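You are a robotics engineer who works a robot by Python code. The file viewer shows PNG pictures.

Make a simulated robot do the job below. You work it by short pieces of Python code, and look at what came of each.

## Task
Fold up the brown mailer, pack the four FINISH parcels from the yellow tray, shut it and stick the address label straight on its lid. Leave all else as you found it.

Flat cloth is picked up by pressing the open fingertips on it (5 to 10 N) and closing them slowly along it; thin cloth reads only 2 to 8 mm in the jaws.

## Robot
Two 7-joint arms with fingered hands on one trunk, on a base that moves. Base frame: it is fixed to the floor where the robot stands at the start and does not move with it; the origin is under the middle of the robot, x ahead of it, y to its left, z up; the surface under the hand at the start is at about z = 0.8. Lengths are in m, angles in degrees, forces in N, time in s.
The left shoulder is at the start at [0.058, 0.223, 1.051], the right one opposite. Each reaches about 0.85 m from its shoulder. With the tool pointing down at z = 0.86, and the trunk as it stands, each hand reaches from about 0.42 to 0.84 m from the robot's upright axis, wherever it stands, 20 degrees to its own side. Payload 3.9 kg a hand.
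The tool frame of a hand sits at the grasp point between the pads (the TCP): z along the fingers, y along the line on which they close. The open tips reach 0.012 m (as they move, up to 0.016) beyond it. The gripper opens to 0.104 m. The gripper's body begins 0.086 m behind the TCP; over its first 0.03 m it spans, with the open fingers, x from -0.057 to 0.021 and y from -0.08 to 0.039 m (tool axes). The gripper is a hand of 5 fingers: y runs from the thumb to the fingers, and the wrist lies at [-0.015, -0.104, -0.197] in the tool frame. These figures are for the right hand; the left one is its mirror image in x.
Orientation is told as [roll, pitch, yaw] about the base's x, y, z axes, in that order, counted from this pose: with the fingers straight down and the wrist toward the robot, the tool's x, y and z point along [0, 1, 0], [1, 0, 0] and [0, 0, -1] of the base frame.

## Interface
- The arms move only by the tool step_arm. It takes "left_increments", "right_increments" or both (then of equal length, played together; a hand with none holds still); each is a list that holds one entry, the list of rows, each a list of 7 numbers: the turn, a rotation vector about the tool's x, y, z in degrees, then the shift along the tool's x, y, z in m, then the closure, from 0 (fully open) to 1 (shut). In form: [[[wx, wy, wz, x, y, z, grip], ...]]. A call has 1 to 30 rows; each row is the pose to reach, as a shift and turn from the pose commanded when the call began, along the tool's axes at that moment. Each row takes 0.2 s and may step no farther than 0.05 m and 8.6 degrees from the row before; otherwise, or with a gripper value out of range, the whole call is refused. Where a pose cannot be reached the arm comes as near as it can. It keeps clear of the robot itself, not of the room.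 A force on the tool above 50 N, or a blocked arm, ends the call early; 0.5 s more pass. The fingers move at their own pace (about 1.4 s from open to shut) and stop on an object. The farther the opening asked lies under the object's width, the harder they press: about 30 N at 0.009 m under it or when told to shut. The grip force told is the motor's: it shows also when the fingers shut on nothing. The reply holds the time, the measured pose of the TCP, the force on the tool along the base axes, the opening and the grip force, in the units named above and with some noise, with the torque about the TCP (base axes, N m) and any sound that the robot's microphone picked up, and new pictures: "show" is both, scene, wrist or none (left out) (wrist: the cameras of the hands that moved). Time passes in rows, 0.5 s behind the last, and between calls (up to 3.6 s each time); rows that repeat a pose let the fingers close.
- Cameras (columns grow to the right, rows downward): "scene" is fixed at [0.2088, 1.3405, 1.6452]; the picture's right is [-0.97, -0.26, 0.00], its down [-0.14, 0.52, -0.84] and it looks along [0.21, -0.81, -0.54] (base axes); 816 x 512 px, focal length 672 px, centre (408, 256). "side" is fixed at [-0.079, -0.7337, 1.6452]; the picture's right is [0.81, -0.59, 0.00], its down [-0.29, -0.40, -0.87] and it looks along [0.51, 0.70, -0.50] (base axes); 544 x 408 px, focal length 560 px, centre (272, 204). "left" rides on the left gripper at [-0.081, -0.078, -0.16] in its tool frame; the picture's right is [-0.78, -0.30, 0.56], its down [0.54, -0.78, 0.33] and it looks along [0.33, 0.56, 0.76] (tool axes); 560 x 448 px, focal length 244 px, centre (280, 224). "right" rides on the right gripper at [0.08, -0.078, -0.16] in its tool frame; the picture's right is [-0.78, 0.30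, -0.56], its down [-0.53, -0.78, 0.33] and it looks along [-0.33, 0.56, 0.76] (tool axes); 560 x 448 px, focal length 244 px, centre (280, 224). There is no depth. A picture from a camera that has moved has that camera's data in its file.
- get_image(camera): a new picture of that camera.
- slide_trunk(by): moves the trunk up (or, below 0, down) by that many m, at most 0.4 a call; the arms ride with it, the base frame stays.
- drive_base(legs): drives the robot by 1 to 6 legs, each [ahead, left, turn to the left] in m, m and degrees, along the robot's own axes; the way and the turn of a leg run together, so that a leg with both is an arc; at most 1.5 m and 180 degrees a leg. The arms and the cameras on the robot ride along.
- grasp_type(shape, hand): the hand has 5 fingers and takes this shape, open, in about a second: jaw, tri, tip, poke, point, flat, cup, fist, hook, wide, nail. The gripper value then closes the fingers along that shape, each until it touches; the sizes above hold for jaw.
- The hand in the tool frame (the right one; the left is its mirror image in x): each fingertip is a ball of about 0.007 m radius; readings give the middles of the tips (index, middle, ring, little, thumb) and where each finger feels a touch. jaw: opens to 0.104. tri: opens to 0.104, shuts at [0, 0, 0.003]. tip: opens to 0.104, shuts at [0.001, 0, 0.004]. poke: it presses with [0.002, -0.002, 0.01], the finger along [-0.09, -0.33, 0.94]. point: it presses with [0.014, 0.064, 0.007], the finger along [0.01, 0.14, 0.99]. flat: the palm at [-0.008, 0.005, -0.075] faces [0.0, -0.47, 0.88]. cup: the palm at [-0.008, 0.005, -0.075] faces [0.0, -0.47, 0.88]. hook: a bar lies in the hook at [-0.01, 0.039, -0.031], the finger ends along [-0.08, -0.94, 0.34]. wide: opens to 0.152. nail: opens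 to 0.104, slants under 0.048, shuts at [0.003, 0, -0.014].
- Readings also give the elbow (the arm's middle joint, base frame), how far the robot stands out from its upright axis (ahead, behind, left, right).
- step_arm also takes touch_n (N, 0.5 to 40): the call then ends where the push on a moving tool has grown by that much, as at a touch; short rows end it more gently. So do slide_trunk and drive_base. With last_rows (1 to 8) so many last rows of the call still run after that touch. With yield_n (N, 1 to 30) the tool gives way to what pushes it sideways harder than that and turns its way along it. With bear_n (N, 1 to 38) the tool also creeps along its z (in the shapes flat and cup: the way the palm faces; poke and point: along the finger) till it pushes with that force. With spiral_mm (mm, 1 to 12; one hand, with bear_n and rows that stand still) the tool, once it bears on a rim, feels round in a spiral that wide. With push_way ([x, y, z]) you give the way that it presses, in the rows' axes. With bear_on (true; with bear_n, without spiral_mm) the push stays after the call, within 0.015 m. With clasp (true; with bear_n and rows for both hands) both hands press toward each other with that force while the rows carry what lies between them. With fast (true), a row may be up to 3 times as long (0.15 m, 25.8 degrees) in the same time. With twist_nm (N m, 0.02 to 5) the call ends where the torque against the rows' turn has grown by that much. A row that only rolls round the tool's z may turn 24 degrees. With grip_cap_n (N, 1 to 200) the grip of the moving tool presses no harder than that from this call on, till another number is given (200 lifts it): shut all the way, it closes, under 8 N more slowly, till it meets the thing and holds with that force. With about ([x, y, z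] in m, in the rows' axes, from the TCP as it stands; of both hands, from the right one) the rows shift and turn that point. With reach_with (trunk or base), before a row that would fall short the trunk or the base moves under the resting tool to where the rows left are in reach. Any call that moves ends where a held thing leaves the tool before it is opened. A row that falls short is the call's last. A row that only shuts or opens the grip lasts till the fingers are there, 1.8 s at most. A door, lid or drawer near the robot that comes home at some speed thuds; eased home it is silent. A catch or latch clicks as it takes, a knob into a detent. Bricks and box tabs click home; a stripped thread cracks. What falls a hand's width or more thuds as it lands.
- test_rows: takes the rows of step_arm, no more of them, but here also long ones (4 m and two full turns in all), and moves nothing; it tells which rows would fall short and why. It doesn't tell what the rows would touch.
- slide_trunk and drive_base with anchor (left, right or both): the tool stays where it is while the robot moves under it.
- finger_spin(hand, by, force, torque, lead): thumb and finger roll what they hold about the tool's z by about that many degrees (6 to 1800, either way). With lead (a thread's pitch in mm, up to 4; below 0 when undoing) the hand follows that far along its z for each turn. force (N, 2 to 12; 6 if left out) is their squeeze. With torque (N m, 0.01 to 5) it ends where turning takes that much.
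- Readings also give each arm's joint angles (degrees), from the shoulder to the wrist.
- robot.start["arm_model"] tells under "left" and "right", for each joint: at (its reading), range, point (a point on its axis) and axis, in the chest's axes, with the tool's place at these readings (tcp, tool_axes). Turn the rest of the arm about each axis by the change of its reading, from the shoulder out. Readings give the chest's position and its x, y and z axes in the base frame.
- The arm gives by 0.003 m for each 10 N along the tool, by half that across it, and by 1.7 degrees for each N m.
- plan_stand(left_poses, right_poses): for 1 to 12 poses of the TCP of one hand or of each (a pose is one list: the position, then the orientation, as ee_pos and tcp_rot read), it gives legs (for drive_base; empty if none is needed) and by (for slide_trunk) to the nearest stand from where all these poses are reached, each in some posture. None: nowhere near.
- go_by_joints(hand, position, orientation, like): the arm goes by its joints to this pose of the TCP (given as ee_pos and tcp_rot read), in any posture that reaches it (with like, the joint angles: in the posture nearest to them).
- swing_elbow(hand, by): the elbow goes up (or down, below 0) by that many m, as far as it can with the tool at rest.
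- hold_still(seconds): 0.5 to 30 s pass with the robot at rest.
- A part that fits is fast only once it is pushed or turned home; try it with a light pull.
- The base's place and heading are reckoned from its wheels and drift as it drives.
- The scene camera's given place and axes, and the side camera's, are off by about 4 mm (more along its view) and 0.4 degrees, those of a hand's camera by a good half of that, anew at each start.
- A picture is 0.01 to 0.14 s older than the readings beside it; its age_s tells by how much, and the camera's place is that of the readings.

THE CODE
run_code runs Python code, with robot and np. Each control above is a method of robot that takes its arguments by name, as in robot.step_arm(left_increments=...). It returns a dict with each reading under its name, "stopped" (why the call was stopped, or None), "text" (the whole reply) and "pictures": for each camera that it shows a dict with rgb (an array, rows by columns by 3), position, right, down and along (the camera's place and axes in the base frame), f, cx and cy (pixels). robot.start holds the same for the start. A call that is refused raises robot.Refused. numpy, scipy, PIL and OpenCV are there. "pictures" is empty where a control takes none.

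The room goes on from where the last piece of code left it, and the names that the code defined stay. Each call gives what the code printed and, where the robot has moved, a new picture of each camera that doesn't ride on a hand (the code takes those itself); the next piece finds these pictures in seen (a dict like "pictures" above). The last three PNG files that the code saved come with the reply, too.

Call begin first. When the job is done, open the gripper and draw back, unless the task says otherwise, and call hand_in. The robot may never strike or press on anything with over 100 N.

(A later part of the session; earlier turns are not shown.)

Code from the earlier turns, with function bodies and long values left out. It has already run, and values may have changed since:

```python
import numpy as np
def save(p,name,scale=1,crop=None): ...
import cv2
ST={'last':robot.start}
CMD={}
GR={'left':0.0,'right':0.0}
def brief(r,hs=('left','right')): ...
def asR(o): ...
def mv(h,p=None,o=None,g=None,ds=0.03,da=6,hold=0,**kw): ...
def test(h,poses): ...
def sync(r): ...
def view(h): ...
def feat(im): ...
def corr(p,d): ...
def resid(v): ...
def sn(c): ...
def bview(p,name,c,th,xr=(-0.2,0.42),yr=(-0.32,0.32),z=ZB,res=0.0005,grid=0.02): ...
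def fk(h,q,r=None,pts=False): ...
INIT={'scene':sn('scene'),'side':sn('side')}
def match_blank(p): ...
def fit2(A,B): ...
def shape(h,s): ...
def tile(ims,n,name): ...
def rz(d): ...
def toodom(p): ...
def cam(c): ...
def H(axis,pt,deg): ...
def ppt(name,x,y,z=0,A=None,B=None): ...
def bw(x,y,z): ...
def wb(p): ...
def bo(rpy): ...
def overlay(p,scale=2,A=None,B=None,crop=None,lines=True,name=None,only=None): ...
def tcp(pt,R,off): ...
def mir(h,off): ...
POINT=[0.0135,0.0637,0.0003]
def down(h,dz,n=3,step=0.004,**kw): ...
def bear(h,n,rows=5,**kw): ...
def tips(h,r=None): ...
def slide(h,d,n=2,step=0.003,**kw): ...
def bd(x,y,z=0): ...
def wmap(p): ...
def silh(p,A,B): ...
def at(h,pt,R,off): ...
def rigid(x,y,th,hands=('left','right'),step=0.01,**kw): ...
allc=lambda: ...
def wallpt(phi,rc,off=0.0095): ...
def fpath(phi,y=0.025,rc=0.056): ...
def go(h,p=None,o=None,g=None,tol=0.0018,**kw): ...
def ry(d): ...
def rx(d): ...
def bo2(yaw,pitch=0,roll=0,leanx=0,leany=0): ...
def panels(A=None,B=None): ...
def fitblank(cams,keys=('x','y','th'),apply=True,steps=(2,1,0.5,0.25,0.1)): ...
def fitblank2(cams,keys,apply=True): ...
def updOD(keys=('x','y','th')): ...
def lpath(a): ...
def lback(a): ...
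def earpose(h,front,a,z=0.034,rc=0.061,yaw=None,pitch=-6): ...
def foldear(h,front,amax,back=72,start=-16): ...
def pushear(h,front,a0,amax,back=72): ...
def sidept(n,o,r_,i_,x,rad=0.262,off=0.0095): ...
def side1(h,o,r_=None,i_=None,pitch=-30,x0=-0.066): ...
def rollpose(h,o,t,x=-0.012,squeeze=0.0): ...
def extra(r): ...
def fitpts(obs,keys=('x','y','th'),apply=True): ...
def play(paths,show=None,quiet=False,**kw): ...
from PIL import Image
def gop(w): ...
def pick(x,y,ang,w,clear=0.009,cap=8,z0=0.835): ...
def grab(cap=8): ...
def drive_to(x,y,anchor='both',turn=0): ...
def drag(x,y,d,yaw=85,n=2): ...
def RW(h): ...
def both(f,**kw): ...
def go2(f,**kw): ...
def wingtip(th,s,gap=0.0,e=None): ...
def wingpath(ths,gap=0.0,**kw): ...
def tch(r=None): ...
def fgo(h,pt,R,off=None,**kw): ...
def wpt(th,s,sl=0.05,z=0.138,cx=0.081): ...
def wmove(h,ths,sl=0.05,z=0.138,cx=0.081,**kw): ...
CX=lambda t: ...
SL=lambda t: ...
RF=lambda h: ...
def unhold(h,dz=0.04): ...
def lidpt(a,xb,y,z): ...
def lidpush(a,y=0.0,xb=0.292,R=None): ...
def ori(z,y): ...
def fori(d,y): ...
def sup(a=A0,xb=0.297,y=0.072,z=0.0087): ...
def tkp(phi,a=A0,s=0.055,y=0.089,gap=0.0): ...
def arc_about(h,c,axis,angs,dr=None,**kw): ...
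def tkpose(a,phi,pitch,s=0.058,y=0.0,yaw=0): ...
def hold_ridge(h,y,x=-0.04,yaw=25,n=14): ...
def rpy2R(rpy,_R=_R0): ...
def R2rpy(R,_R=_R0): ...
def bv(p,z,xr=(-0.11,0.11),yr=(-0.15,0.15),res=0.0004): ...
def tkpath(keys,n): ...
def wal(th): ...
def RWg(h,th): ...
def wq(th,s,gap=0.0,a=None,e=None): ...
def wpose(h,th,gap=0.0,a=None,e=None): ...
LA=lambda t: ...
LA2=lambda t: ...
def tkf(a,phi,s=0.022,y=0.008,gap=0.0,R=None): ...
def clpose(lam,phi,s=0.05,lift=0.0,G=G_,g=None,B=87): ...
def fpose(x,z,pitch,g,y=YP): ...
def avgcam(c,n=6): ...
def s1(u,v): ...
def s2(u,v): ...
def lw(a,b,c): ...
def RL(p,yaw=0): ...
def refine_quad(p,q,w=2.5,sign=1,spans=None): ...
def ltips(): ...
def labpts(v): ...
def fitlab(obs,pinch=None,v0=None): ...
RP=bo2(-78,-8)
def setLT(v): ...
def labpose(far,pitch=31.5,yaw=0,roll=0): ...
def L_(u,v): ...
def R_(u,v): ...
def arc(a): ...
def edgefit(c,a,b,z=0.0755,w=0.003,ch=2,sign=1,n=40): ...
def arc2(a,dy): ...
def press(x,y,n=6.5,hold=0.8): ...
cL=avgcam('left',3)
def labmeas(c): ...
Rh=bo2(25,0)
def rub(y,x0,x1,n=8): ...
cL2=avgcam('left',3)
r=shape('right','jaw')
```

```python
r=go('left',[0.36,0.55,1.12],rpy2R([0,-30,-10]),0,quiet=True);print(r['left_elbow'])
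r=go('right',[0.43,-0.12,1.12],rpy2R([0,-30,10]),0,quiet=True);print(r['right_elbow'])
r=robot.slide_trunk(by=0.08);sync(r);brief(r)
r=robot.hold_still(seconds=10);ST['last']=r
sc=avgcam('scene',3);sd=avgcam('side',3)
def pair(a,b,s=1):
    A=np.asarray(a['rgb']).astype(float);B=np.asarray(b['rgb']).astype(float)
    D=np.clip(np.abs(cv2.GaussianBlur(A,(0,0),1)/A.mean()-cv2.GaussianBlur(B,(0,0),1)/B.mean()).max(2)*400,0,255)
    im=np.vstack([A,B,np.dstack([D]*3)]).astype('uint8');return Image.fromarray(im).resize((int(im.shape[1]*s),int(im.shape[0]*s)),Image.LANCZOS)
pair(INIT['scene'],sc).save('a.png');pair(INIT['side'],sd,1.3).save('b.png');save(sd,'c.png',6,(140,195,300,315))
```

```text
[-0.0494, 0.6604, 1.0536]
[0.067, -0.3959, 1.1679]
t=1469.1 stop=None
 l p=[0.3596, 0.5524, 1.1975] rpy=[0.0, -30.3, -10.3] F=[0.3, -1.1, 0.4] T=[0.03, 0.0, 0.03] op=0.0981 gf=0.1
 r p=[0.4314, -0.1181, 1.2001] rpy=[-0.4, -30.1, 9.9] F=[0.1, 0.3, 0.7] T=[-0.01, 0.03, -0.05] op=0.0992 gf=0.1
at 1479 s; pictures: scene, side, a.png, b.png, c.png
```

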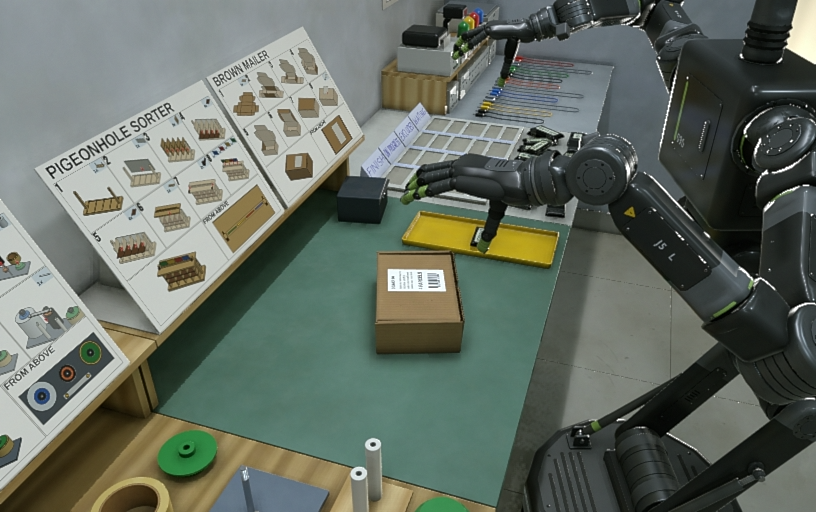

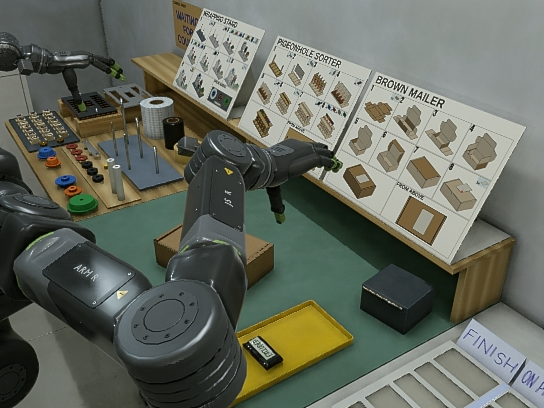

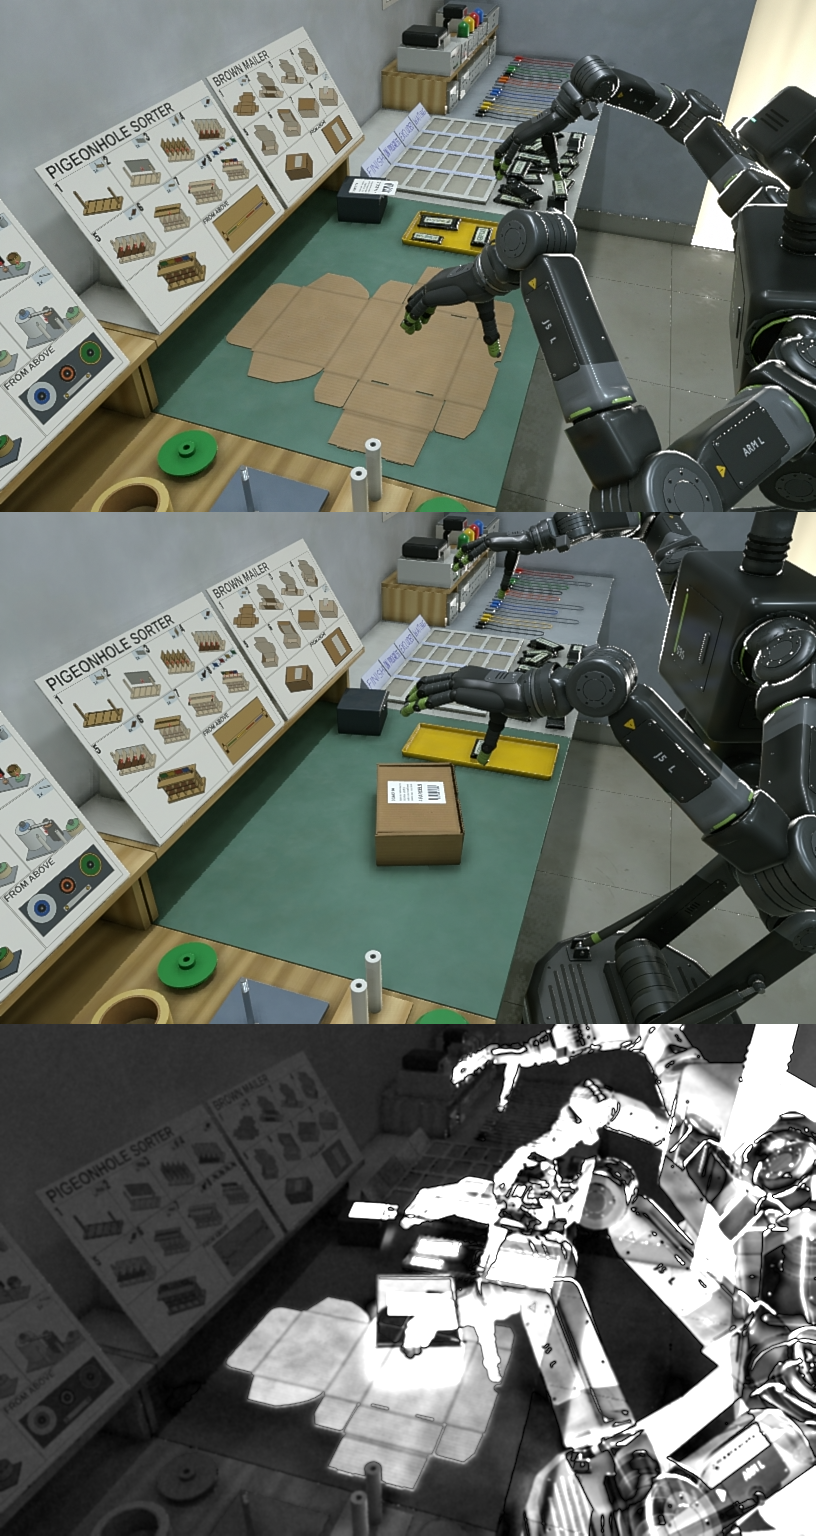

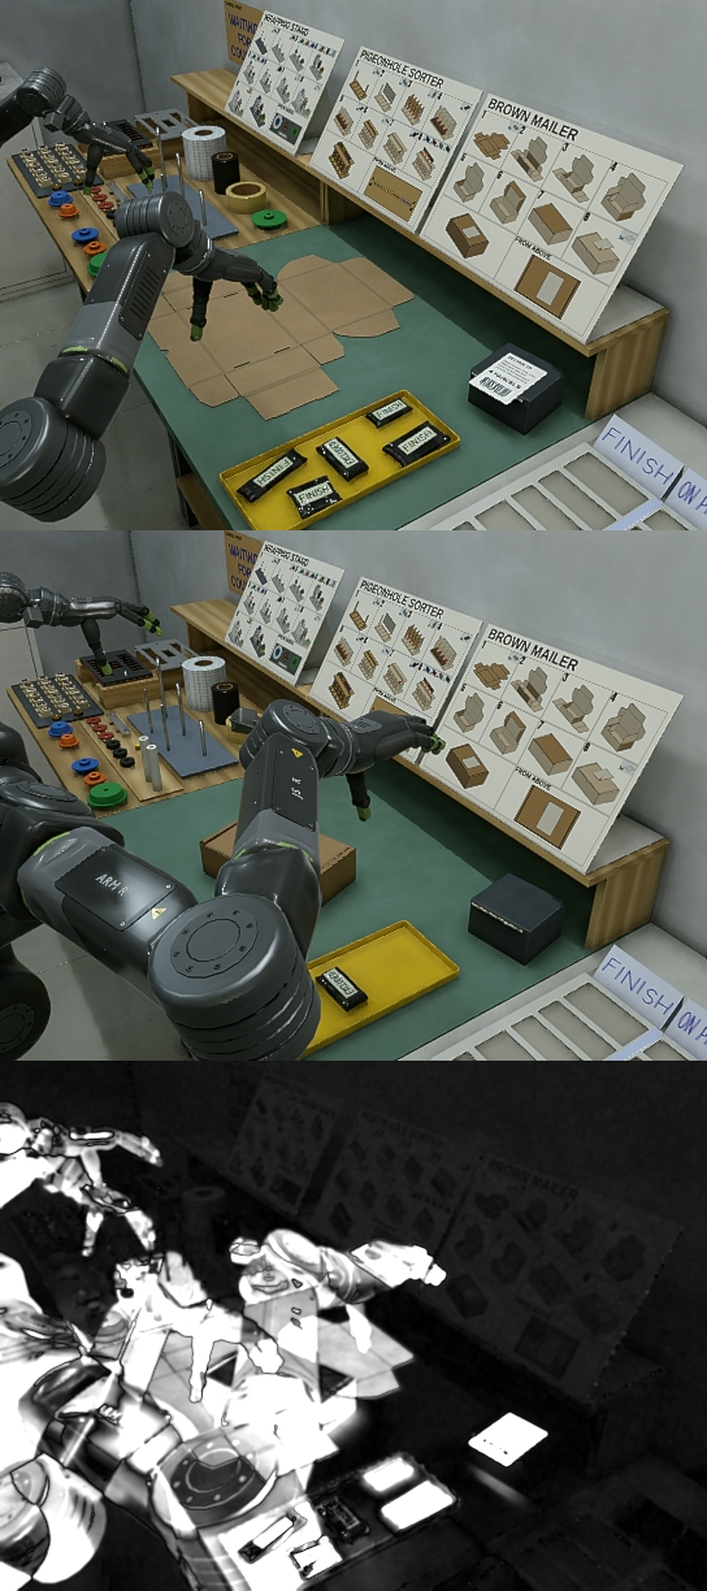

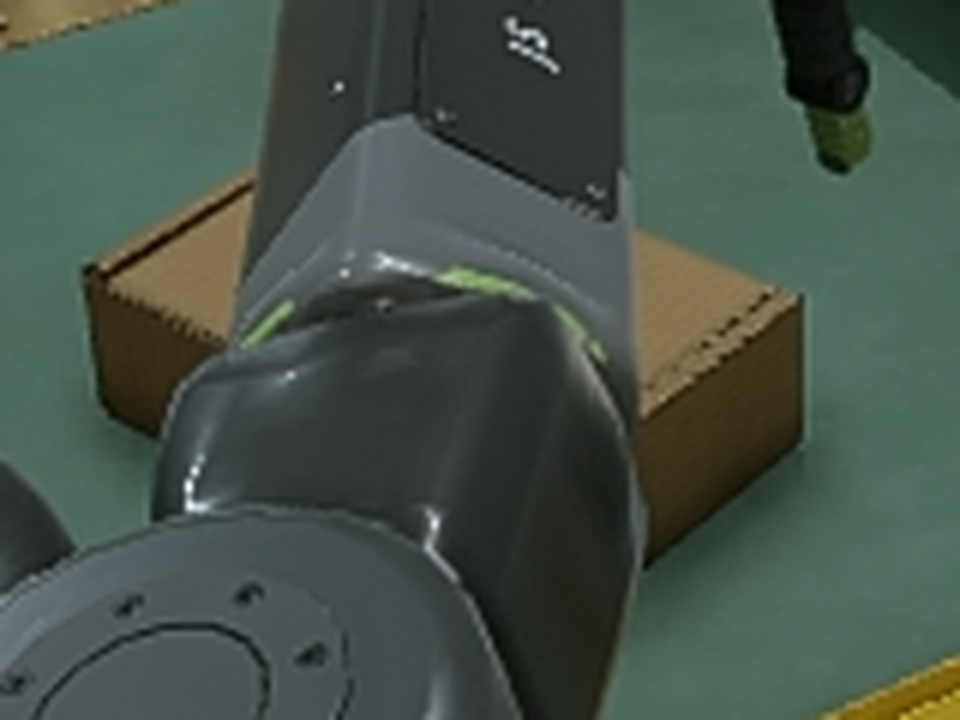

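Request:
hand_in()

```text
Handed in.
```

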